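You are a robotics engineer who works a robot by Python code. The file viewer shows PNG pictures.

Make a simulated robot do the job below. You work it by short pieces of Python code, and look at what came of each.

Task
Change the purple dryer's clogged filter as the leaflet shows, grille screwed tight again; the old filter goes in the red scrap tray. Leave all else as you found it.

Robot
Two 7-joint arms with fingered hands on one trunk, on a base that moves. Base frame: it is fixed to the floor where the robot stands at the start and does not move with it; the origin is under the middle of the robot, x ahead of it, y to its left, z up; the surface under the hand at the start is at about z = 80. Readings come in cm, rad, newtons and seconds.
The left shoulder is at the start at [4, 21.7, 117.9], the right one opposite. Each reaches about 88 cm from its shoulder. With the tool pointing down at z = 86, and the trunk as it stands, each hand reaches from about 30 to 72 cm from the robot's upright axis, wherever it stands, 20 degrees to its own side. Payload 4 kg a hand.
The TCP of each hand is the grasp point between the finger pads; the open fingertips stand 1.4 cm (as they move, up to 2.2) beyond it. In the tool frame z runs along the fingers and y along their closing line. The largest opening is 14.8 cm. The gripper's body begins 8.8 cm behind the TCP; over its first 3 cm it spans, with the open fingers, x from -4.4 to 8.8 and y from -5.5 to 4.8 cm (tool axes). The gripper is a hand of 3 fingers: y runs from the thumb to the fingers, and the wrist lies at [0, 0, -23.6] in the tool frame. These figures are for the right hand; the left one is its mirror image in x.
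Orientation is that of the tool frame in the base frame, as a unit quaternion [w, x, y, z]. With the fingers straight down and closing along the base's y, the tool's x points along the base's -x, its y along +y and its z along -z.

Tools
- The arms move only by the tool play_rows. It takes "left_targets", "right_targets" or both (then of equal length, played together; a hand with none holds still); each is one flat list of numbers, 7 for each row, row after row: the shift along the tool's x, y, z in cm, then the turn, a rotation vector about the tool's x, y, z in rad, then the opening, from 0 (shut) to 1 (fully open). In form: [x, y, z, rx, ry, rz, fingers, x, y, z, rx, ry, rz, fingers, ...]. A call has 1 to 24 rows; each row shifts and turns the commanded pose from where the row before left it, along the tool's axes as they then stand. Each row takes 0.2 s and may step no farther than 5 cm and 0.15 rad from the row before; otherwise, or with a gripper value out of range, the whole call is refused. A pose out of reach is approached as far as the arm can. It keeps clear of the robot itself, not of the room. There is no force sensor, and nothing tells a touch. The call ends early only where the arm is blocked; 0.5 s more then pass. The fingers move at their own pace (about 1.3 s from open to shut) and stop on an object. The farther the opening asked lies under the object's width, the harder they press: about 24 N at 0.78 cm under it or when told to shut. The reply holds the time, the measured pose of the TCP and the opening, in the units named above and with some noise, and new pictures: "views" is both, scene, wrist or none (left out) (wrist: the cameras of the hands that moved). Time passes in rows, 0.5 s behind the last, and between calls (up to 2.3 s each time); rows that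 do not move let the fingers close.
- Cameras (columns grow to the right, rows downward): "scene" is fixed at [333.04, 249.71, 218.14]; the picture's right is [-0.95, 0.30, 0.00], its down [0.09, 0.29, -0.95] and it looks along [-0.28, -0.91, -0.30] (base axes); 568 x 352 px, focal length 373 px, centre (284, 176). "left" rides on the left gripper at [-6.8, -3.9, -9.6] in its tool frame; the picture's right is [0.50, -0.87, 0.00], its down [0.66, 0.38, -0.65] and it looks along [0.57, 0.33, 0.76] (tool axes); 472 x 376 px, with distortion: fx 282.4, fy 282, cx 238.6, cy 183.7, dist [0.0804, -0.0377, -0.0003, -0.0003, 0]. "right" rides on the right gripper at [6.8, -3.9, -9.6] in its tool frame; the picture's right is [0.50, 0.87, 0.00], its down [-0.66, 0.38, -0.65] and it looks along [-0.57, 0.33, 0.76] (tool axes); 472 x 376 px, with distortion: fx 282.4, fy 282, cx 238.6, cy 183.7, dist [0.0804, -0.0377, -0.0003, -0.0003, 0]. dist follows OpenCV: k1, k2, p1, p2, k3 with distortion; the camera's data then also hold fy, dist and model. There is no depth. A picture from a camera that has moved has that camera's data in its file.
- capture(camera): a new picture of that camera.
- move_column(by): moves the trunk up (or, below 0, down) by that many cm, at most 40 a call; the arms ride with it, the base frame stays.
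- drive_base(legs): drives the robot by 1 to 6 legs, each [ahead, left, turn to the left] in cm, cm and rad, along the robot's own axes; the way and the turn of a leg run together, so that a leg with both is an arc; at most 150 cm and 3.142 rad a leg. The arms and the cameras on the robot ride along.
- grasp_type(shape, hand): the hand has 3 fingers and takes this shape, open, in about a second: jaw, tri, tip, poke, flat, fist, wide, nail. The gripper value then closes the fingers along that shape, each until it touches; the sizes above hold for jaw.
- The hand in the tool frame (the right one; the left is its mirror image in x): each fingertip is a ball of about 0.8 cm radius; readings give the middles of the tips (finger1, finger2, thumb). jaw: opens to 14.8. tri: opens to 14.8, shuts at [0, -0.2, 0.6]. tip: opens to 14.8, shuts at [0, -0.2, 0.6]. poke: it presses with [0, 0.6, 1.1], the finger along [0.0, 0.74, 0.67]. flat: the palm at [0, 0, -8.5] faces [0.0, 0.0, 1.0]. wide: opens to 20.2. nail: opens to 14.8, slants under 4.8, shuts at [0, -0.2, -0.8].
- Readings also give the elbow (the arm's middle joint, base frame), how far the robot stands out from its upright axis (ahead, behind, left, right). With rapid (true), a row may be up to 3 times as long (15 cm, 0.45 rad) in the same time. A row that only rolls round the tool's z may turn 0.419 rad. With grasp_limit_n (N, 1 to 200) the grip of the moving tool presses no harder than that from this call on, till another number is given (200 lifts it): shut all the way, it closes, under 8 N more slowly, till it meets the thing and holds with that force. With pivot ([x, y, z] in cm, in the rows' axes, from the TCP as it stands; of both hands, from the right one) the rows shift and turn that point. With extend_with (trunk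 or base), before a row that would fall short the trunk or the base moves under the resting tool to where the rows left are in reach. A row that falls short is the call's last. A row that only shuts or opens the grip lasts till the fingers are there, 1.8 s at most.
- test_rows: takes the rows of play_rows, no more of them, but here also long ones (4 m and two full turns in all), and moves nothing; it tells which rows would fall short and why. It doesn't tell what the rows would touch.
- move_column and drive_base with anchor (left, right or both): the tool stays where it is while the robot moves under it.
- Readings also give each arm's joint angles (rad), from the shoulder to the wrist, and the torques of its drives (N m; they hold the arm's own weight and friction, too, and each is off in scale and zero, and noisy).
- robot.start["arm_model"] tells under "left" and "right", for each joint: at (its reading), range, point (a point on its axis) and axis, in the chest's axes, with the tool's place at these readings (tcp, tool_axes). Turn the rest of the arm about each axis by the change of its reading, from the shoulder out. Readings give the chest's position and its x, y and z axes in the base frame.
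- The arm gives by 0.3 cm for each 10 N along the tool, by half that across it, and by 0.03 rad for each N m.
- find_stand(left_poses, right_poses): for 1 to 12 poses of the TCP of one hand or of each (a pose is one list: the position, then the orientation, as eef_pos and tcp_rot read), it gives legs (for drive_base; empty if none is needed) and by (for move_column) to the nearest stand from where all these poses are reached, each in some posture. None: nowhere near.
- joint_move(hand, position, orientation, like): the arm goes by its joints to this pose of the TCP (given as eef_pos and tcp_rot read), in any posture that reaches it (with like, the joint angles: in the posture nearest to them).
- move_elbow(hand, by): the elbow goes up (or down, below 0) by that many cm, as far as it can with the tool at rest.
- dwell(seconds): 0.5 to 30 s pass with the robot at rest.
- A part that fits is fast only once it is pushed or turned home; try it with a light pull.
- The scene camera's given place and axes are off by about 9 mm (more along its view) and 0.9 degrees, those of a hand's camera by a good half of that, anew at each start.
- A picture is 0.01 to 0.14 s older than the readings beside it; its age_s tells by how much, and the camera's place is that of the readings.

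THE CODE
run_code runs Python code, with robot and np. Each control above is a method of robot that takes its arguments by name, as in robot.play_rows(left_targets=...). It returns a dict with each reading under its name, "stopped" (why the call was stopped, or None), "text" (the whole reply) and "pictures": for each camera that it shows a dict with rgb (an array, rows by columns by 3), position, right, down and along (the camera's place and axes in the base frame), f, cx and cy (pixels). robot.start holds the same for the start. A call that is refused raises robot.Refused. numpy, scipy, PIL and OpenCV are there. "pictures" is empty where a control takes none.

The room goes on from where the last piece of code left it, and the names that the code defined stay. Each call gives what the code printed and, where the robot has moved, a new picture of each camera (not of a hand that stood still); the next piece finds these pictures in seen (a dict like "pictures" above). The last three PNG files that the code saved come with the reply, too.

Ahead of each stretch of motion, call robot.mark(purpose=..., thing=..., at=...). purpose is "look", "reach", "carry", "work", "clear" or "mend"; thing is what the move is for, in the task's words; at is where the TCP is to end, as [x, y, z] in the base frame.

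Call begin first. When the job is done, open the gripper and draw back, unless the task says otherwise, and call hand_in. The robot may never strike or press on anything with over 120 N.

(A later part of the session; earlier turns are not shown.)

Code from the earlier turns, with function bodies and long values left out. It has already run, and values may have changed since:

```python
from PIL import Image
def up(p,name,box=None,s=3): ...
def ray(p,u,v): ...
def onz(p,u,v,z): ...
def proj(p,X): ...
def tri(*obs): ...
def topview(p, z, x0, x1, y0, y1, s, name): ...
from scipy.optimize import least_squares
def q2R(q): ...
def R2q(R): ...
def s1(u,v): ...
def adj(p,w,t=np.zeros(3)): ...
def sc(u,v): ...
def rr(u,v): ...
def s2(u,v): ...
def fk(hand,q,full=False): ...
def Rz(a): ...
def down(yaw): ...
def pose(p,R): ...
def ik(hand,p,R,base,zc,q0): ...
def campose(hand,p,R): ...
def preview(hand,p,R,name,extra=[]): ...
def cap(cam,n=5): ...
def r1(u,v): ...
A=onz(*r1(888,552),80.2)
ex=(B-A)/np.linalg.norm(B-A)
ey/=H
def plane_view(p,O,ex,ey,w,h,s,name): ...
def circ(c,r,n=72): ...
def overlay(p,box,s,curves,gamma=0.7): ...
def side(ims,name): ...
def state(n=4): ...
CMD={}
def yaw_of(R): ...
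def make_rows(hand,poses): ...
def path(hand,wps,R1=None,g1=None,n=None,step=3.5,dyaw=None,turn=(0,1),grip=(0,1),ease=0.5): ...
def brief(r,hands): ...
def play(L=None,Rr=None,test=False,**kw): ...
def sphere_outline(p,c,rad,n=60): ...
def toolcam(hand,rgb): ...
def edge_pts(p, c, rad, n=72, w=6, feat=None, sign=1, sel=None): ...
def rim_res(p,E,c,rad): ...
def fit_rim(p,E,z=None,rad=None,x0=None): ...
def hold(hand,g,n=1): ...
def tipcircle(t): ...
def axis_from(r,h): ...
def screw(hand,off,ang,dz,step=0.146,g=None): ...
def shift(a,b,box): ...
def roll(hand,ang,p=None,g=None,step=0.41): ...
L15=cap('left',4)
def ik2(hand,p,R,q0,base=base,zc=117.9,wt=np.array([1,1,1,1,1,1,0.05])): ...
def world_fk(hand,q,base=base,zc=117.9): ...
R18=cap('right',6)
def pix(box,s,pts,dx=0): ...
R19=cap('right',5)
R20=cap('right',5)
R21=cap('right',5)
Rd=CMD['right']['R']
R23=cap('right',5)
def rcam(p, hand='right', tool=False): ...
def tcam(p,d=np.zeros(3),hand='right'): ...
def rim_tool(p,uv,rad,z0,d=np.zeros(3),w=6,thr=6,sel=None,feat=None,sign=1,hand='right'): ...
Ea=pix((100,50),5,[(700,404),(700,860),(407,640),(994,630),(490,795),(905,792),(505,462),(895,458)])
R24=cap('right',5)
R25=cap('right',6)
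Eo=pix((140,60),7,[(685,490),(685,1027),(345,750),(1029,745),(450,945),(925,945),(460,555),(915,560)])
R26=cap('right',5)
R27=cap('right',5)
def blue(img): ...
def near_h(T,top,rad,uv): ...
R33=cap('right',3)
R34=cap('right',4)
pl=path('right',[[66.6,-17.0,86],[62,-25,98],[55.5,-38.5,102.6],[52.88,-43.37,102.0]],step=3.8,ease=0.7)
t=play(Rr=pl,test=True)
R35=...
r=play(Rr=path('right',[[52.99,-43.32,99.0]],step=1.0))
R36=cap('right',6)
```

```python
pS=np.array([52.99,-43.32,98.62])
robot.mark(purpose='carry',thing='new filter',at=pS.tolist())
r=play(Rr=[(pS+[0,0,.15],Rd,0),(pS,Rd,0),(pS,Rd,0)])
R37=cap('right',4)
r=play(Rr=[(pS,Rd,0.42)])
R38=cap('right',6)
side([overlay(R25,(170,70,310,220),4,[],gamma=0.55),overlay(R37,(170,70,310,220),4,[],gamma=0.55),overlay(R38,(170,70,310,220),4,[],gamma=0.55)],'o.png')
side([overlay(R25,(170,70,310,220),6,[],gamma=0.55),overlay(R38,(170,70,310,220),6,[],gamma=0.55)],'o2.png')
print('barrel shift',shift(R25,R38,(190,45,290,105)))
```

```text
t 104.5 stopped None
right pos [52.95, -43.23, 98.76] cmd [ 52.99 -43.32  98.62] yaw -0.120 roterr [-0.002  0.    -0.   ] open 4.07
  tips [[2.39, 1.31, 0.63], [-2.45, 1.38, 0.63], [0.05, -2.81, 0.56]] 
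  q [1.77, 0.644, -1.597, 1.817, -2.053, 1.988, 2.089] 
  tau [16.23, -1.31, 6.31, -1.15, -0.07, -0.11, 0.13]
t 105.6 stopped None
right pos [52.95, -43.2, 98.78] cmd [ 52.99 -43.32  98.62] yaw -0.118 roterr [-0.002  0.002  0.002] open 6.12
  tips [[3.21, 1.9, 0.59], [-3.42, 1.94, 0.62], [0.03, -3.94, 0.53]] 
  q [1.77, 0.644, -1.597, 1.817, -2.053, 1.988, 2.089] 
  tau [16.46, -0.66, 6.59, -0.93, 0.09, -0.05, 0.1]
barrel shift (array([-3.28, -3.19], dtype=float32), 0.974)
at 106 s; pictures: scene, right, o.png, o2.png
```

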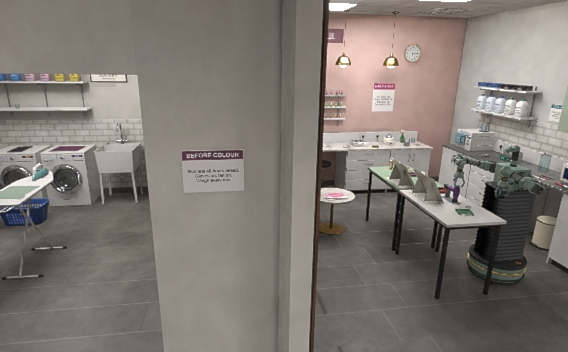

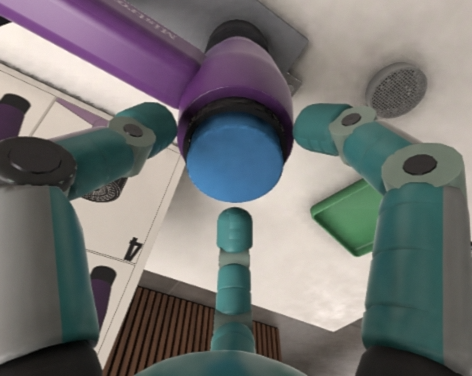

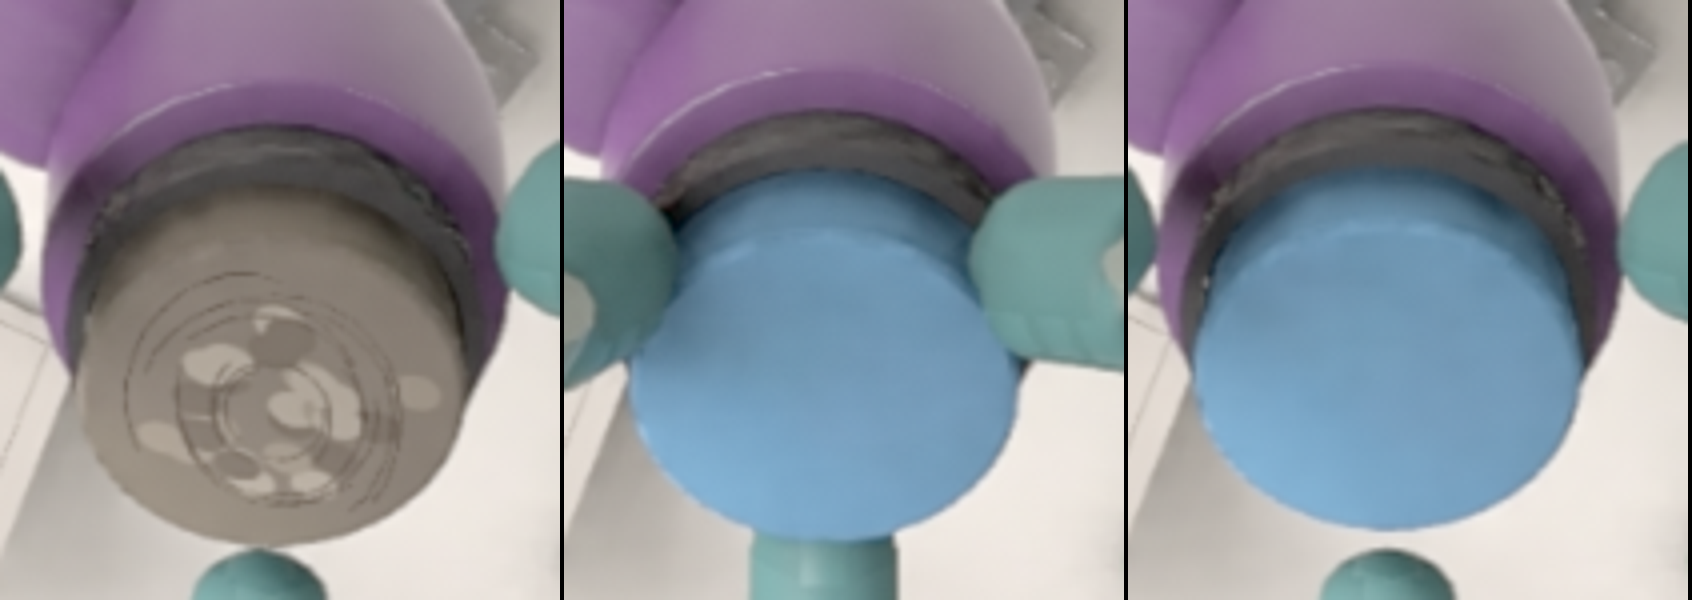

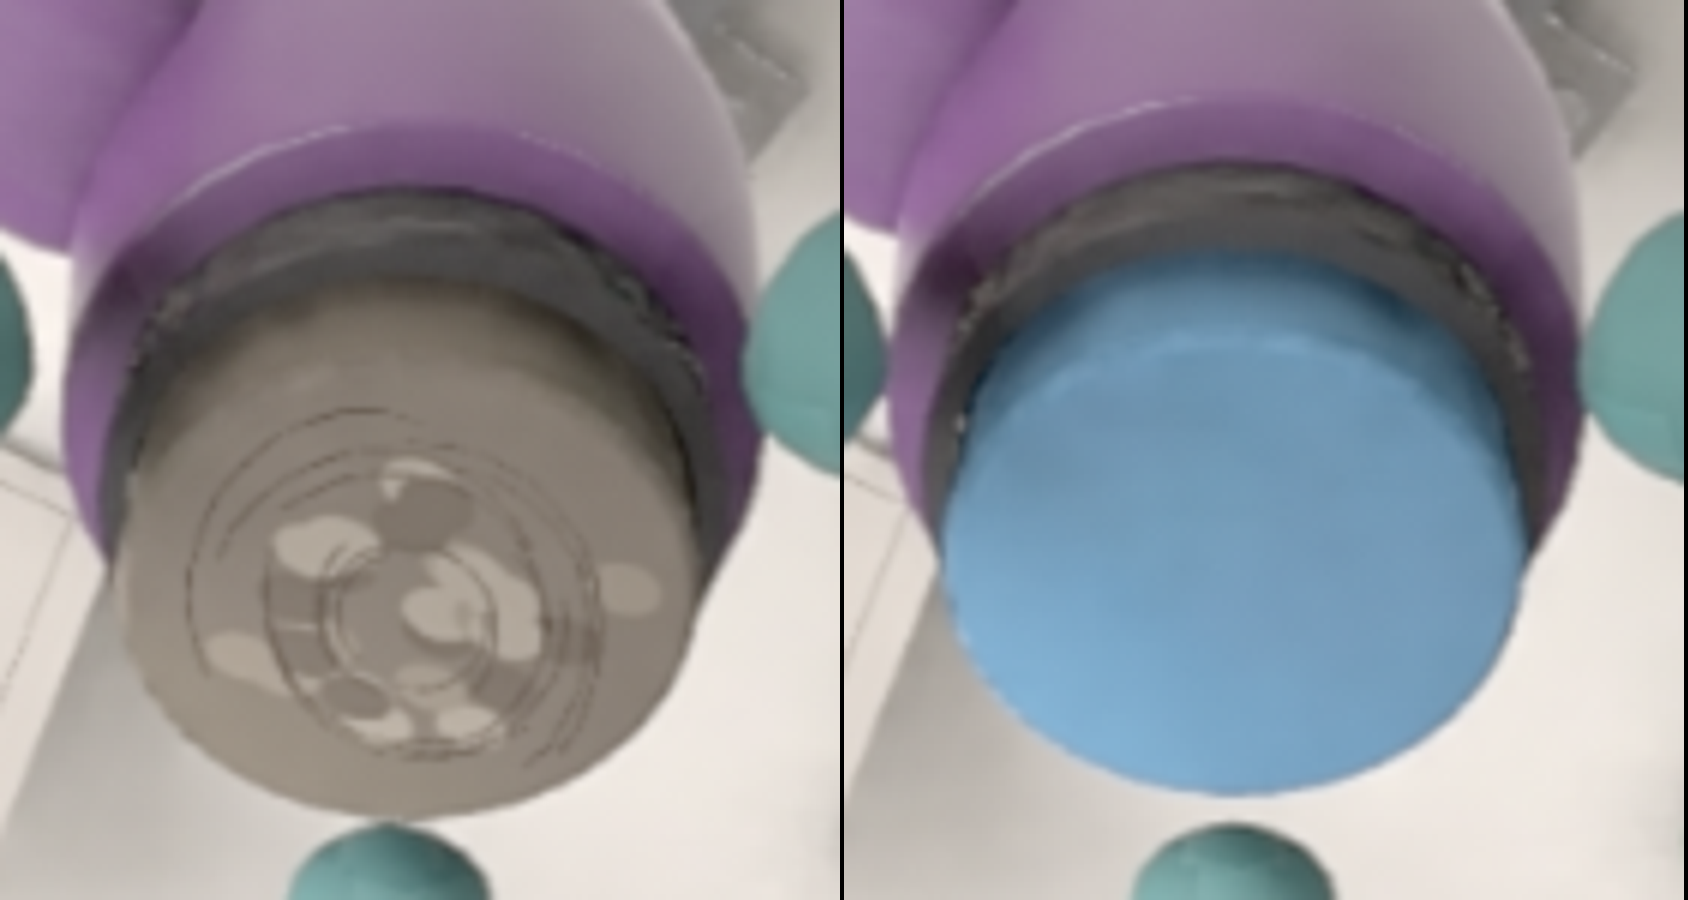

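```python
robot.mark(purpose='reach',thing='mesh cap',at=[49.88,-27.45,84.5])
pl=path('right',[[52.95,-43.2,101.6],[51.6,-36,102.6],[50.1,-28.8,96],[49.88,-27.45,88],[49.88,-27.45,84.5]],g1=0.46,step=3.6,ease=0.8,grip=(0.4,1))
print(np.array([p[0] for p in pl]).round(1).tolist())
r=play(Rr=pl)
R39=cap('right',5)
side([overlay(R39,(140,50,340,220),6,[],gamma=0.9)],'o.png')
```

```text
[[53.0, -43.3, 99.7], [53.0, -43.2, 101.3], [52.8, -42.6, 101.9], [52.4, -40.1, 102.4], [51.7, -36.6, 102.6], [51.2, -33.9, 102.0], [50.6, -31.2, 99.8], [50.2, -29.2, 97.0], [50.0, -28.3, 94.3], [49.9, -27.7, 91.5], [49.9, -27.5, 88.9], [49.9, -27.4, 86.8], [49.9, -27.4, 85.3], [49.9, -27.4, 84.5]]
t 108.9 stopped None
right pos [49.85, -27.27, 84.61] cmd [ 49.88 -27.45  84.5 ] yaw -0.118 roterr [-0.002  0.002  0.002] open 6.73
  tips [[3.55, 2.08, 0.55], [-3.62, 2.11, 0.64], [0.04, -4.21, 0.55]] 
  q [1.461, 0.284, -1.634, 1.841, -2.274, 1.827, 2.557] 
  tau [16.54, 0.28, 6.68, 0.72, -0.02, -0.03, 0.17]
at 109 s; pictures: scene, right, o.png
```

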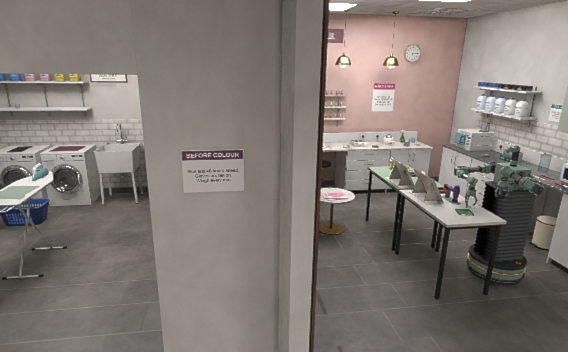

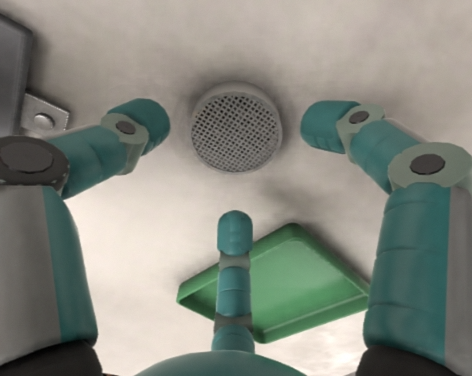

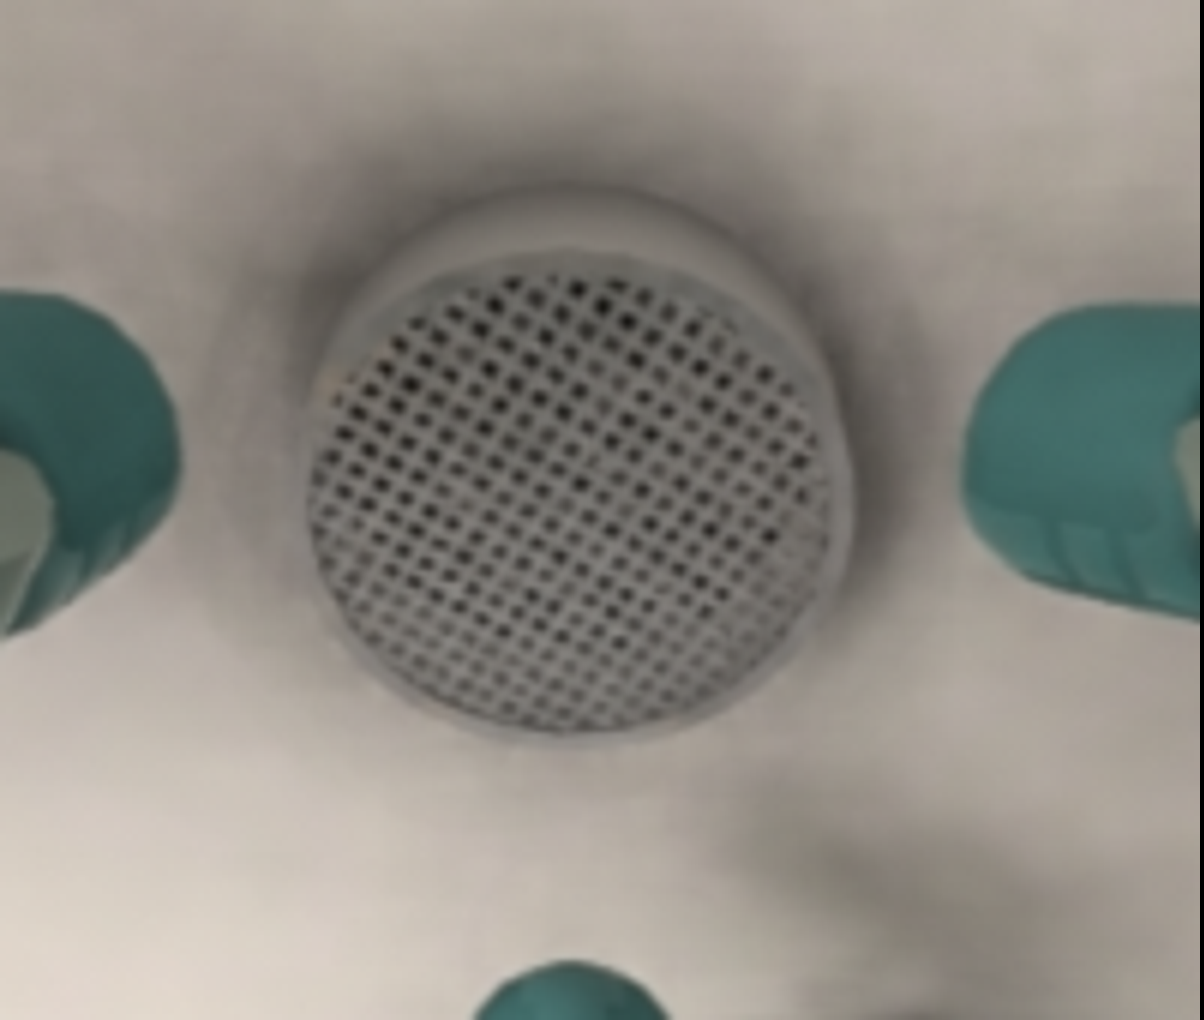

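```python
robot.mark(purpose='reach',thing='mesh cap',at=[49.88,-27.45,81.4])
pl=path('right',[[49.88,-27.45,81.4]],g1=0.44,step=1.2); pl+=[(pl[-1][0],Rd,0.0)]
r=play(Rr=pl,grasp_limit_n=8)
axis_from(r,'right')
R40=cap('right',4)
side([overlay(R23,(150,80,330,250),4,[],gamma=1.0),overlay(R40,(150,80,330,250),4,[],gamma=1.0)],'o.png')
```

```text
t 111.3 stopped None
right pos [49.85, -27.28, 81.44] cmd [ 49.88 -27.45  81.4 ] yaw -0.120 roterr [-0.004  0.002 -0.   ] open 4.6
  tips [[2.75, 1.59, 0.58], [-2.61, 1.58, 0.67], [-0.01, -3.1, 0.63]] 
  q [1.407, 0.284, -1.66, 1.819, -2.316, 1.787, 2.564] 
  tau [16.31, -0.35, 6.18, 0.54, 0.04, -0.03, 0.03]
tip circle (tool) [0.073 0.008] radius 3.109 base [ 49.78 -27.27  80.81]
at 111 s; pictures: scene, right, o.png
```

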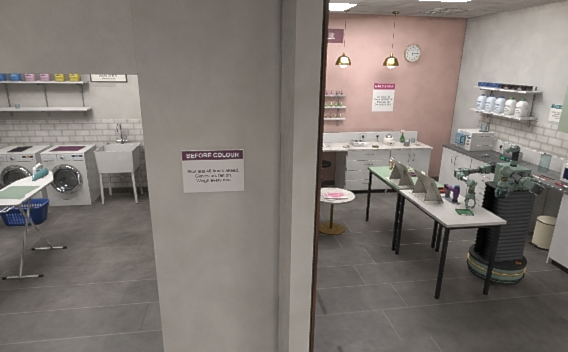

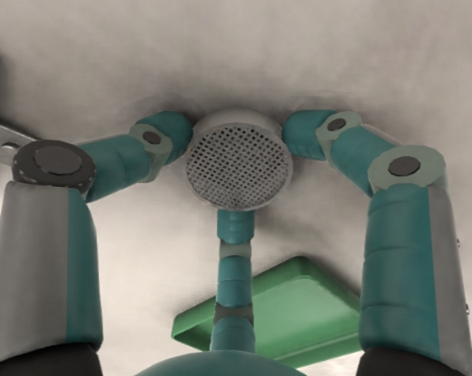

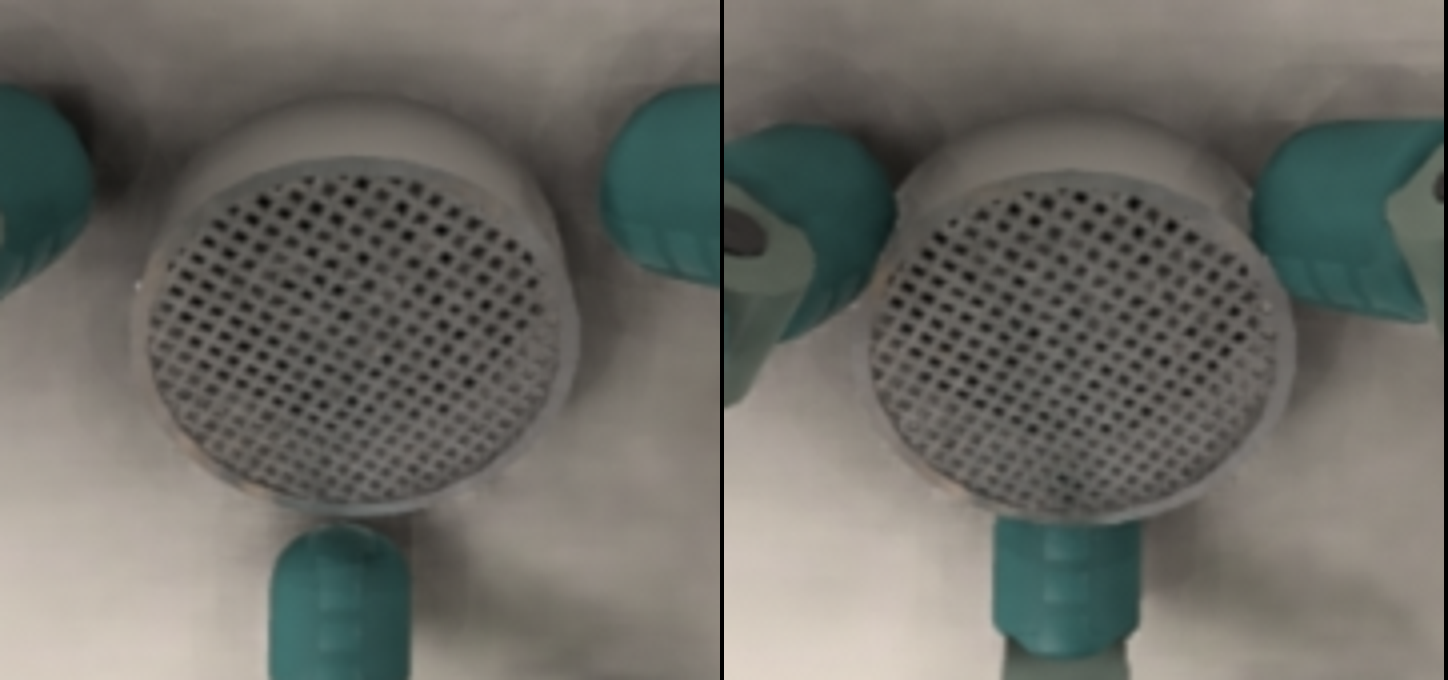

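```python
pC=np.array([52.99,-43.4,100.8])
robot.mark(purpose='carry',thing='mesh cap',at=[52.99,-43.4,98.8])
pl=path('right',[[49.9,-27.5,87],[50.1,-28.8,96],[51.6,-36,102.8],[52.8,-42.3,102.6],pC],step=3.6,ease=0.85)
print(np.array([p[0] for p in pl]).round(1).tolist())
r=play(Rr=pl); axis_from(r,'right')
R41=cap('right',6)
side([overlay(R41,(150,40,330,230),7,[],gamma=0.7)],'o.png')
```

```text
[[49.9, -27.5, 82.1], [49.9, -27.5, 83.4], [49.9, -27.5, 85.3], [49.9, -27.5, 87.7], [49.9, -27.7, 90.5], [50.0, -28.2, 93.5], [50.1, -28.9, 96.3], [50.4, -30.5, 99.1], [51.0, -33.0, 101.6], [51.5, -35.6, 102.8], [52.0, -38.2, 102.8], [52.5, -40.8, 102.7], [52.8, -42.4, 102.6], [52.9, -43.1, 101.6], [53.0, -43.4, 100.8]]
t 115.7 stopped None
right pos [53.05, -43.48, 100.84] cmd [ 52.99 -43.4  100.8 ] yaw -0.118 roterr [-0.004  0.002  0.002] open 4.59
  tips [[2.75, 1.59, 0.58], [-2.58, 1.58, 0.44], [-0.01, -3.1, 0.63]] 
  q [1.81, 0.642, -1.592, 1.796, -2.035, 2.023, 2.054] 
  tau [15.88, -1.42, 5.98, -1.19, 0.03, -0.06, 0.09]
tip circle (tool) [ 0.088 -0.001] radius 3.101 base [ 52.96 -43.47 100.29]
at 116 s; pictures: scene, right, o.png
```

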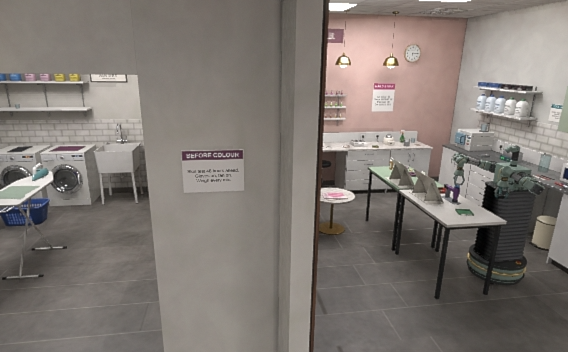

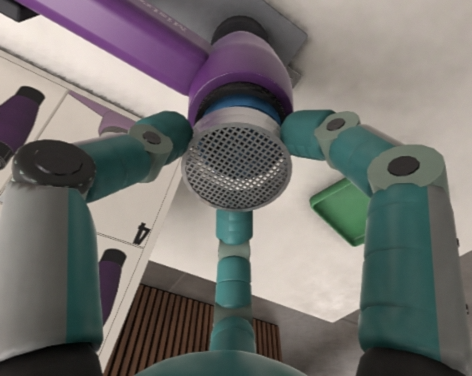

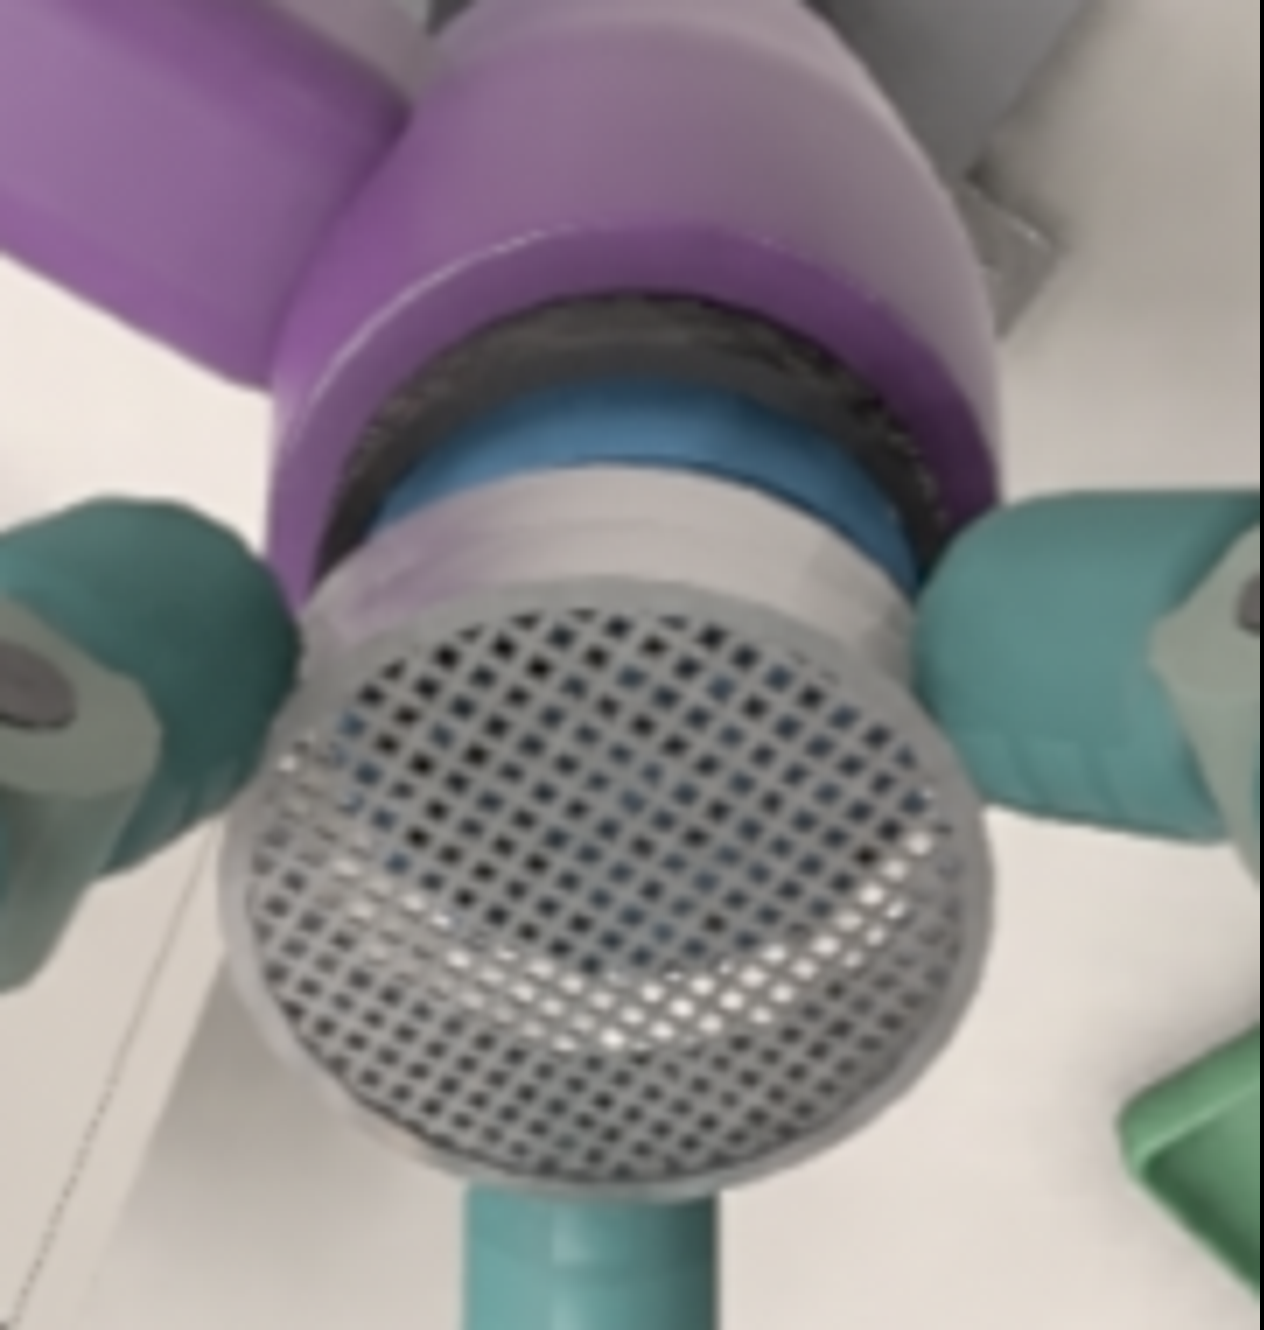

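```python
def purp(img): return (img[...,0]+img[...,2])/2-img[...,1]*0.5
def neck_fit(p,z,c0=(0,0),rad=2.5,show=None):
    T=tcam(p); c=np.array([*c0,z])
    for it in range(3):
        vmid=proj(T,[c])[0,1]
        E=edge_pts(T,c,rad,n=120,w=4 if it==0 else 2,feat=purp,sel=lambda q,g:g>3 and q[1]<vmid-18)
        x,e,n=fit_rim(T,E,z=z,x0=[c[0],c[1],rad]); 
        s=least_squares(lambda y:rim_res(T,E,np.array([y[0],y[1],z]),rad),c[:2],loss='soft_l1',f_scale=0.02); c=np.array([*s.x,z])
    return c.round(3),round(float(np.median(abs(s.fun))),3),n,x
zs={'R18':(R18,102.0),'R19':(R19,97.97),'R20':(R20,97.97),'R21':(R21,102.0),'R24':(R24,102.5),'R25':(R25,98.65),'R27':(R27,102.0),'R35':(R35,102.0),'R36':(R36,99.1),'R38':(R38,98.72),'R41':(R41,100.83)}
for k,(p_,z_) in zs.items(): print(k,neck_fit(p_,z_-96.1))
T=tcam(R41)
E41=pix((150,40),7,[(606,573),(606,1202),(218,885),(995,885),(330,1105),(880,1107),(345,655),(868,655)])
E19=pix((100,50),5,[(690,409),(690,864),(397,635),(985,635),(480,795),(898,797),(495,465),(885,465)])
for rad in (2.5,2.55): print(rad,'cap now',fit_rim(T,E41,rad=rad,x0=[0,0,0]),'cap seated R19',fit_rim(T,E19,rad=rad,x0=[0,0,0]),'R20',fit_rim(T,Ea,rad=rad,x0=[0,0,0]))
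E38=pix((170,70),6,[(1235,342),(1235,797),(944,570),(1523,570),(1030,730),(1438,732)],844)
print('new filter R38',fit_rim(T,E38,rad=2.2,x0=[0,0,0]),'old R25',fit_rim(T,Eo,rad=2.2,x0=[0,0,0]))
```

```text
R18 (array([-0.04 , -0.068,  5.9  ]), 0.008, 43, array([-0.11 , -0.027,  2.571]))
R19 (array([0.04 , 0.012, 1.87 ]), 0.005, 42, array([0.028, 0.021, 2.513]))
R20 (array([ 0.052, -0.047,  1.87 ]), 0.006, 34, array([ 0.095, -0.067,  2.457]))
R21 (array([-1.99e-01,  4.00e-03,  5.90e+00]), 0.007, 42, array([-0.253,  0.04 ,  2.555]))
R24 (array([-0.048, -0.199,  6.4  ]), 0.015, 23, array([-0.309,  0.244,  2.993]))
R25 (array([-0.176,  0.082,  2.55 ]), 0.007, 39, array([-0.231,  0.11 ,  2.555]))
R27 (array([-0.185,  0.071,  5.9  ]), 0.006, 43, array([-0.257,  0.118,  2.574]))
R35 (array([0.162, 0.083, 5.9  ]), 0.024, 16, array([0.204, 0.066, 2.468]))
R36 (array([-0.156, -0.156,  3.   ]), 0.008, 41, array([-0.213, -0.118,  2.56 ]))
R38 (array([-0.125, -0.155,  2.62 ]), 0.005, 36, array([-0.171, -0.126,  2.548]))
R41 (array([-0.106,  0.143,  4.73 ]), 0.008, 42, array([-0.124,  0.154,  2.518]))
2.5 cap now (array([-0.14 , -0.045,  0.373]), 0.02, 8) cap seated R19 (array([-0.049, -0.017, -0.465]), 0.01, 8) R20 (array([ 0.011,  0.031, -0.444]), 0.02, 8)
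2.55 cap now (array([-0.279,  0.032,  0.573]), 0.02, 8) cap seated R19 (array([-0.186,  0.061, -0.282]), 0.01, 8) R20 (array([-0.124,  0.11 , -0.261]), 0.02, 8)
new filter R38 (array([-0.253, -0.073,  0.718]), 0.01, 6) old R25 (array([-0.193,  0.06 ,  0.495]), 0.012, 8)
at 116 s; pictures: none, as the robot has not moved
```

```python
pC=np.array([53.05,-43.22,100.5])
robot.mark(purpose='carry',thing='mesh cap',at=[53.05,-43.22,98.8])
r=play(Rr=[(pC,Rd,0),(pC-[0,0,.3],Rd,0),(pC-[0,0,.6],Rd,0),(pC-[0,0,.85],Rd,0)])
R42=cap('right',6)
print(neck_fit(R42,99.7-96.1),'cap in hand',shift(R41,R42,(195,135,280,205)))
side([overlay(R41,(160,50,320,230),5,[],gamma=0.7),overlay(R42,(160,50,320,230),5,[],gamma=0.7)],'o.png')
```

```text
t 117.5 stopped None
right pos [53.16, -43.26, 99.68] cmd [ 53.05 -43.22  99.65] yaw -0.118 roterr [-0.004  0.002  0.002] open 4.59
  tips [[2.75, 1.59, 0.58], [-2.58, 1.58, 0.44], [-0.01, -3.1, 0.63]] 
  q [1.785, 0.641, -1.592, 1.806, -2.047, 2.005, 2.073] 
  tau [16.98, -0.34, 6.52, -1.51, 0.16, 0.07, 0.06]
(array([-0.098, -0.107,  3.6  ]), 0.007, 42, array([-0.14 , -0.076,  2.545])) cap in hand (array([ 0.01, -0.17], dtype=float32), 0.718)
at 118 s; pictures: scene, right, o.png
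```

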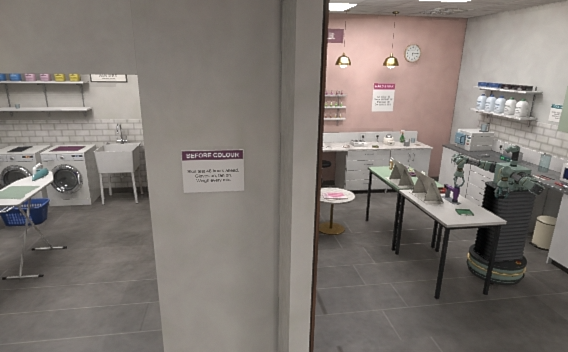

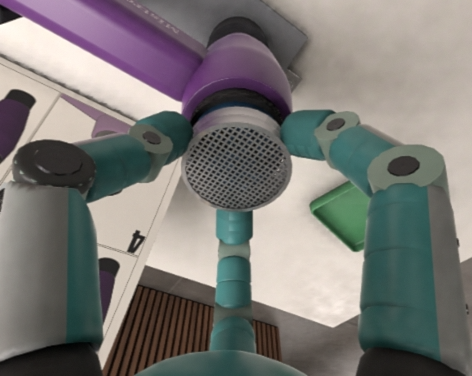

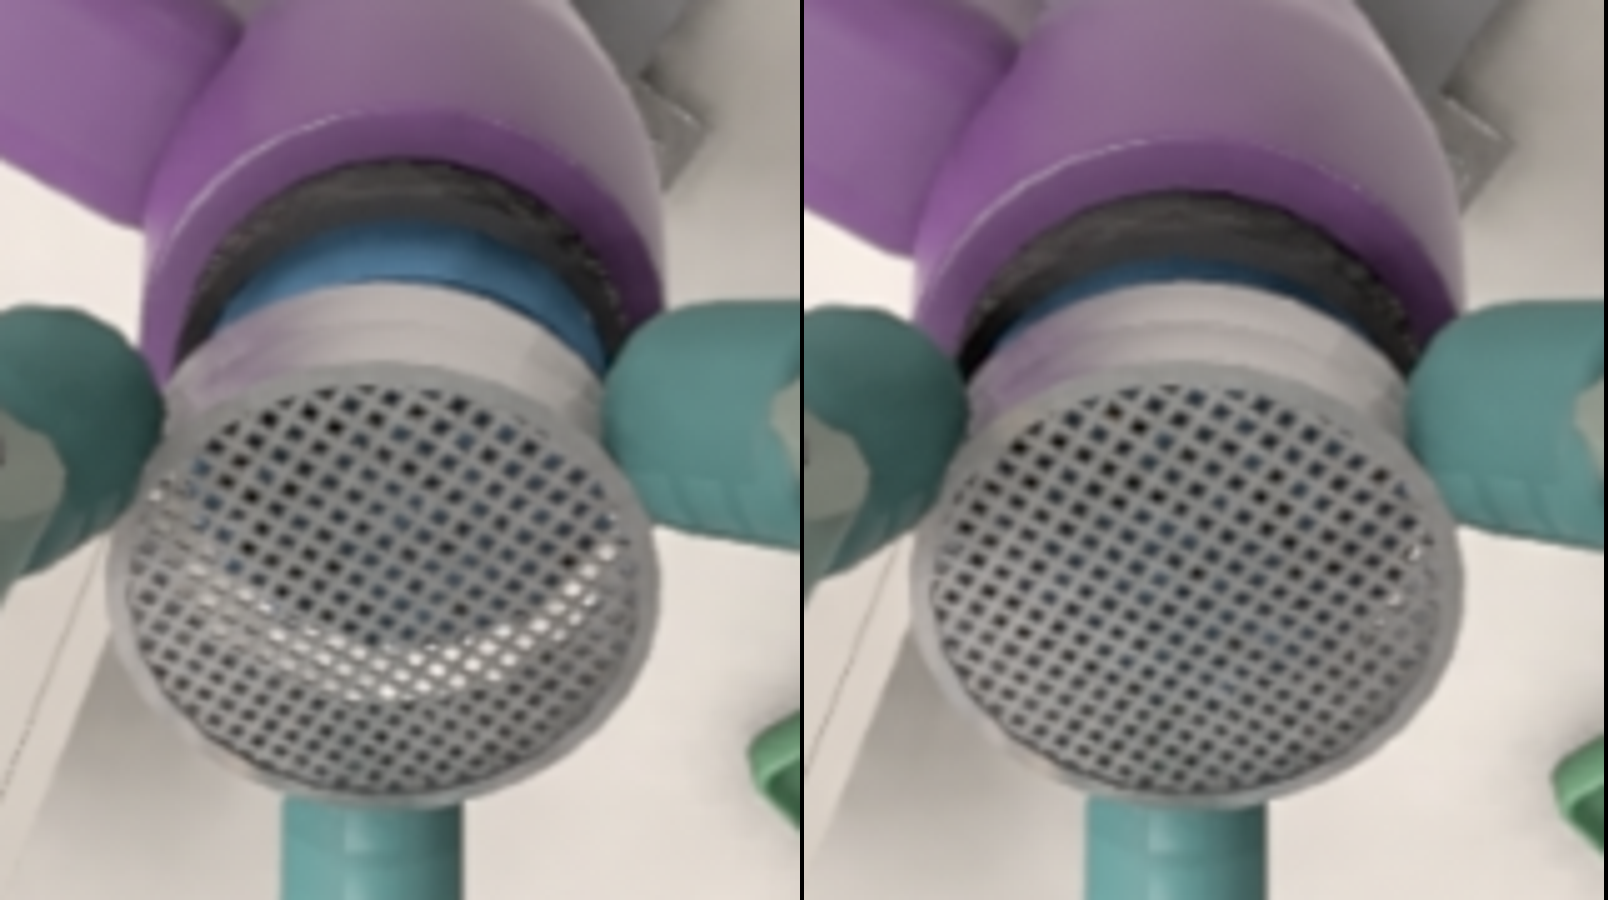

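```python
pC=np.array([53.05,-43.26,98.68])
robot.mark(purpose='carry',thing='mesh cap',at=pC.tolist())
r=play(Rr=[(pC+[0,0,.65],Rd,0),(pC+[0,0,.35],Rd,0),(pC+[0,0,.1],Rd,0),(pC,Rd,0),(pC,Rd,0)])
R43=cap('right',4)
r=play(Rr=[(pC,Rd,0.46)])
R44=cap('right',6)
print(neck_fit(R43,98.75-96.1),neck_fit(R44,98.75-96.1))
side([overlay(R19,(160,60,320,235),4,[],gamma=0.7),overlay(R43,(160,60,320,235),4,[],gamma=0.7),overlay(R44,(160,60,320,235),4,[],gamma=0.7)],'o.png')
```

```text
t 118.6 stopped None
right pos [52.91, -43.32, 98.79] cmd [ 53.05 -43.26  98.68] yaw -0.120 roterr [-0.002  0.    -0.   ] open 4.61
  tips [[2.79, 1.53, 0.7], [-2.58, 1.58, 0.44], [-0.01, -3.1, 0.63]] 
  q [1.768, 0.644, -1.593, 1.815, -2.056, 1.993, 2.087] 
  tau [15.02, -1.8, 5.52, -0.73, 0.08, -0.09, 0.03]
t 119.8 stopped None
right pos [52.95, -43.2, 98.69] cmd [ 53.05 -43.26  98.68] yaw -0.120 roterr [-0.004  0.002 -0.   ] open 6.66
  tips [[3.58, 2.08, 0.54], [-3.59, 2.1, 0.6], [0.06, -4.21, 0.58]] 
  q [1.766, 0.644, -1.593, 1.817, -2.056, 1.991, 2.089] 
  tau [16.13, -0.7, 6.57, -0.99, -0.01, -0.08, 0.07]
(array([-0.128, -0.129,  2.65 ]), 0.005, 38, array([-0.134, -0.125,  2.507])) (array([-0.175, -0.133,  2.65 ]), 0.005, 39, array([-0.207, -0.114,  2.533]))
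at 120 s; pictures: scene, right, o.png
```

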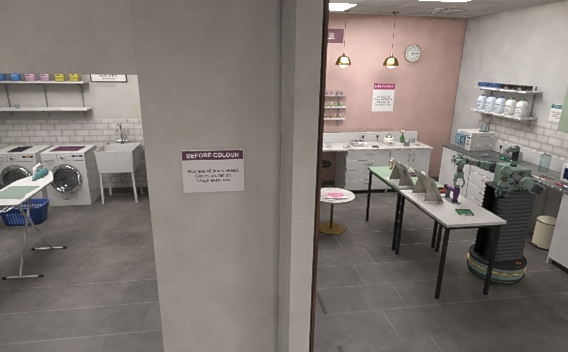

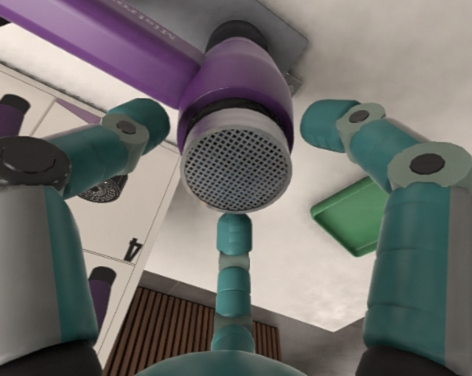

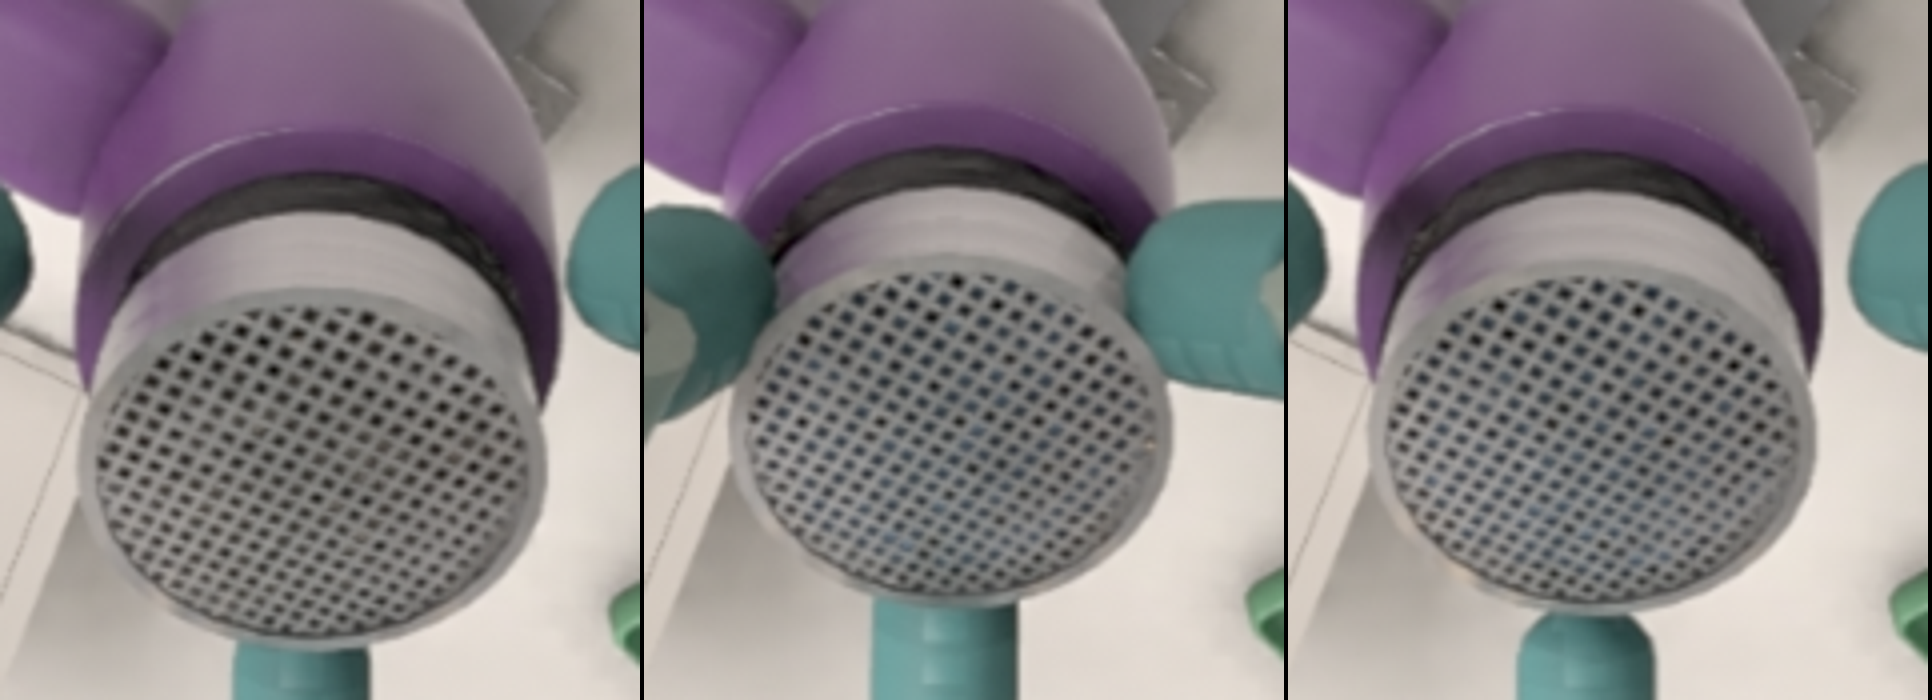

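```python
board=[A,A+41.6*ex,A+41.6*ex+30.5*ey,A+30.5*ey]
extra=[A+39*ex+25.5*ey,A+36*ex+28.5*ey]
ims=[]
for p_,y_ in(([36,-70,117],-0.35),([33,-68,118],-0.35),([34,-64,117],-0.5)):
    preview('right',p_,down(y_),'p.png',extra); ims.append(np.array(Image.open('p.png')))
side(ims,'o.png')
```

```text
at 120 s; pictures: p.png, o.png
```

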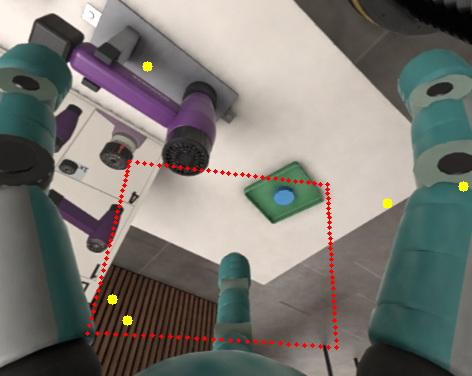

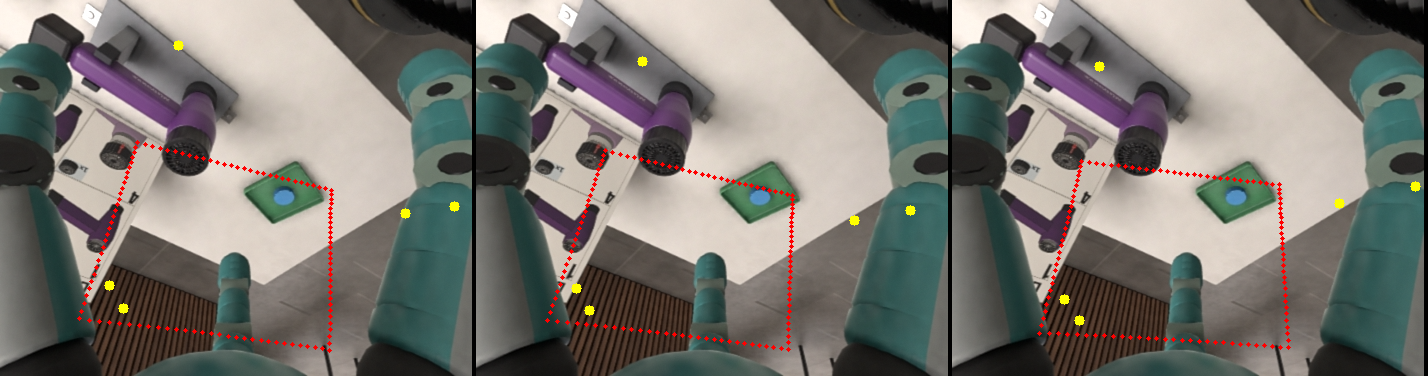

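```python
pr=path('right',[[53.0,-43.3,102.5],[47,-51,110],[33,-66,118]],down(-0.36),g1=1.0,step=4.0,turn=(0.2,1),grip=(0.25,1))
pl=path('left',[[49.5,-18,104.5],[52.6,-39,104.2],[53.03,-43.35,102.6]],step=4.6,ease=0.8)
pl=hold('left',0.0,5)+pl
n=max(len(pl),len(pr)); pr2=pr+[pr[-1]]*(n-len(pr))
print(len(pr),len(pl),[round(float(np.linalg.norm((a[0]-b[0])[:2]))) for a,b in zip(pl,pr2)])
t=play(L=pl,Rr=pr,test=True)
if 'every row is in reach' in t['text']:
    robot.mark(purpose='carry',thing='grille',at=[53.03,-43.35,102.6])
    r=play(L=pl,Rr=pr); axis_from(r,'left')
    L45=cap('left',5); R45=cap('right',6)
    plane_view(R45,A,ex,ey,(-2,46),(-2,34),24,'leaf.png')
    side([overlay(L15,(150,20,320,235),4,[]),overlay(L45,(150,20,320,235),4,[])],'o.png')
```

```text
14 20 [48, 48, 48, 50, 52, 54, 54, 53, 53, 51, 50, 48, 46, 43, 40, 37, 34, 32, 31, 30]
20 every row is in reach
left fingertips at the last pose, as now bent (base frame): [[50.7, -46.1, 102.2], [56.3, -43.9, 102.3], [51.5, -40.2, 102.4]]
right fingertips at the last pose, as now bent (base frame): [[30.3, -62.8, 117.4], [37.0, -65.3, 117.4], [31.4, -69.9, 117.4]]
t 125.0 stopped None
left pos [53.05, -43.25, 102.65] cmd [ 53.03 -43.35 102.6 ] yaw -2.755 roterr [ 0.002  0.    -0.002] open 5.36
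  tips [[-2.97, 1.91, 0.63], [3.01, 1.85, 0.66], [-0.02, -3.28, 0.46]] 
  q [1.721, -0.274, -1.347, 1.014, -2.36, 2.257, 2.571] 
  tau [17.27, 3.22, 6.17, 1.54, 0.18, 0.01, -0.28]
right pos [32.82, -66.07, 118.06] cmd [ 33. -66. 118.] yaw -0.356 roterr [ 0.002 -0.     0.004] open 14.8
  tips [[7.06, 4.06, 0.54], [-7.14, 4.02, 0.56], [-0.04, -8.22, 0.67]] 
  q [2.761, 1.23, -2.066, 1.897, -2.243, 2.808, 1.271] 
  tau [6.69, -12.55, 5.37, -2.18, 0.12, -0.18, 0.1]
tip circle (tool) [0.003 0.166] radius 3.446 base [ 53.12 -43.4  102.07]
at 125 s; pictures: scene, right, left, leaf.png, o.png
```

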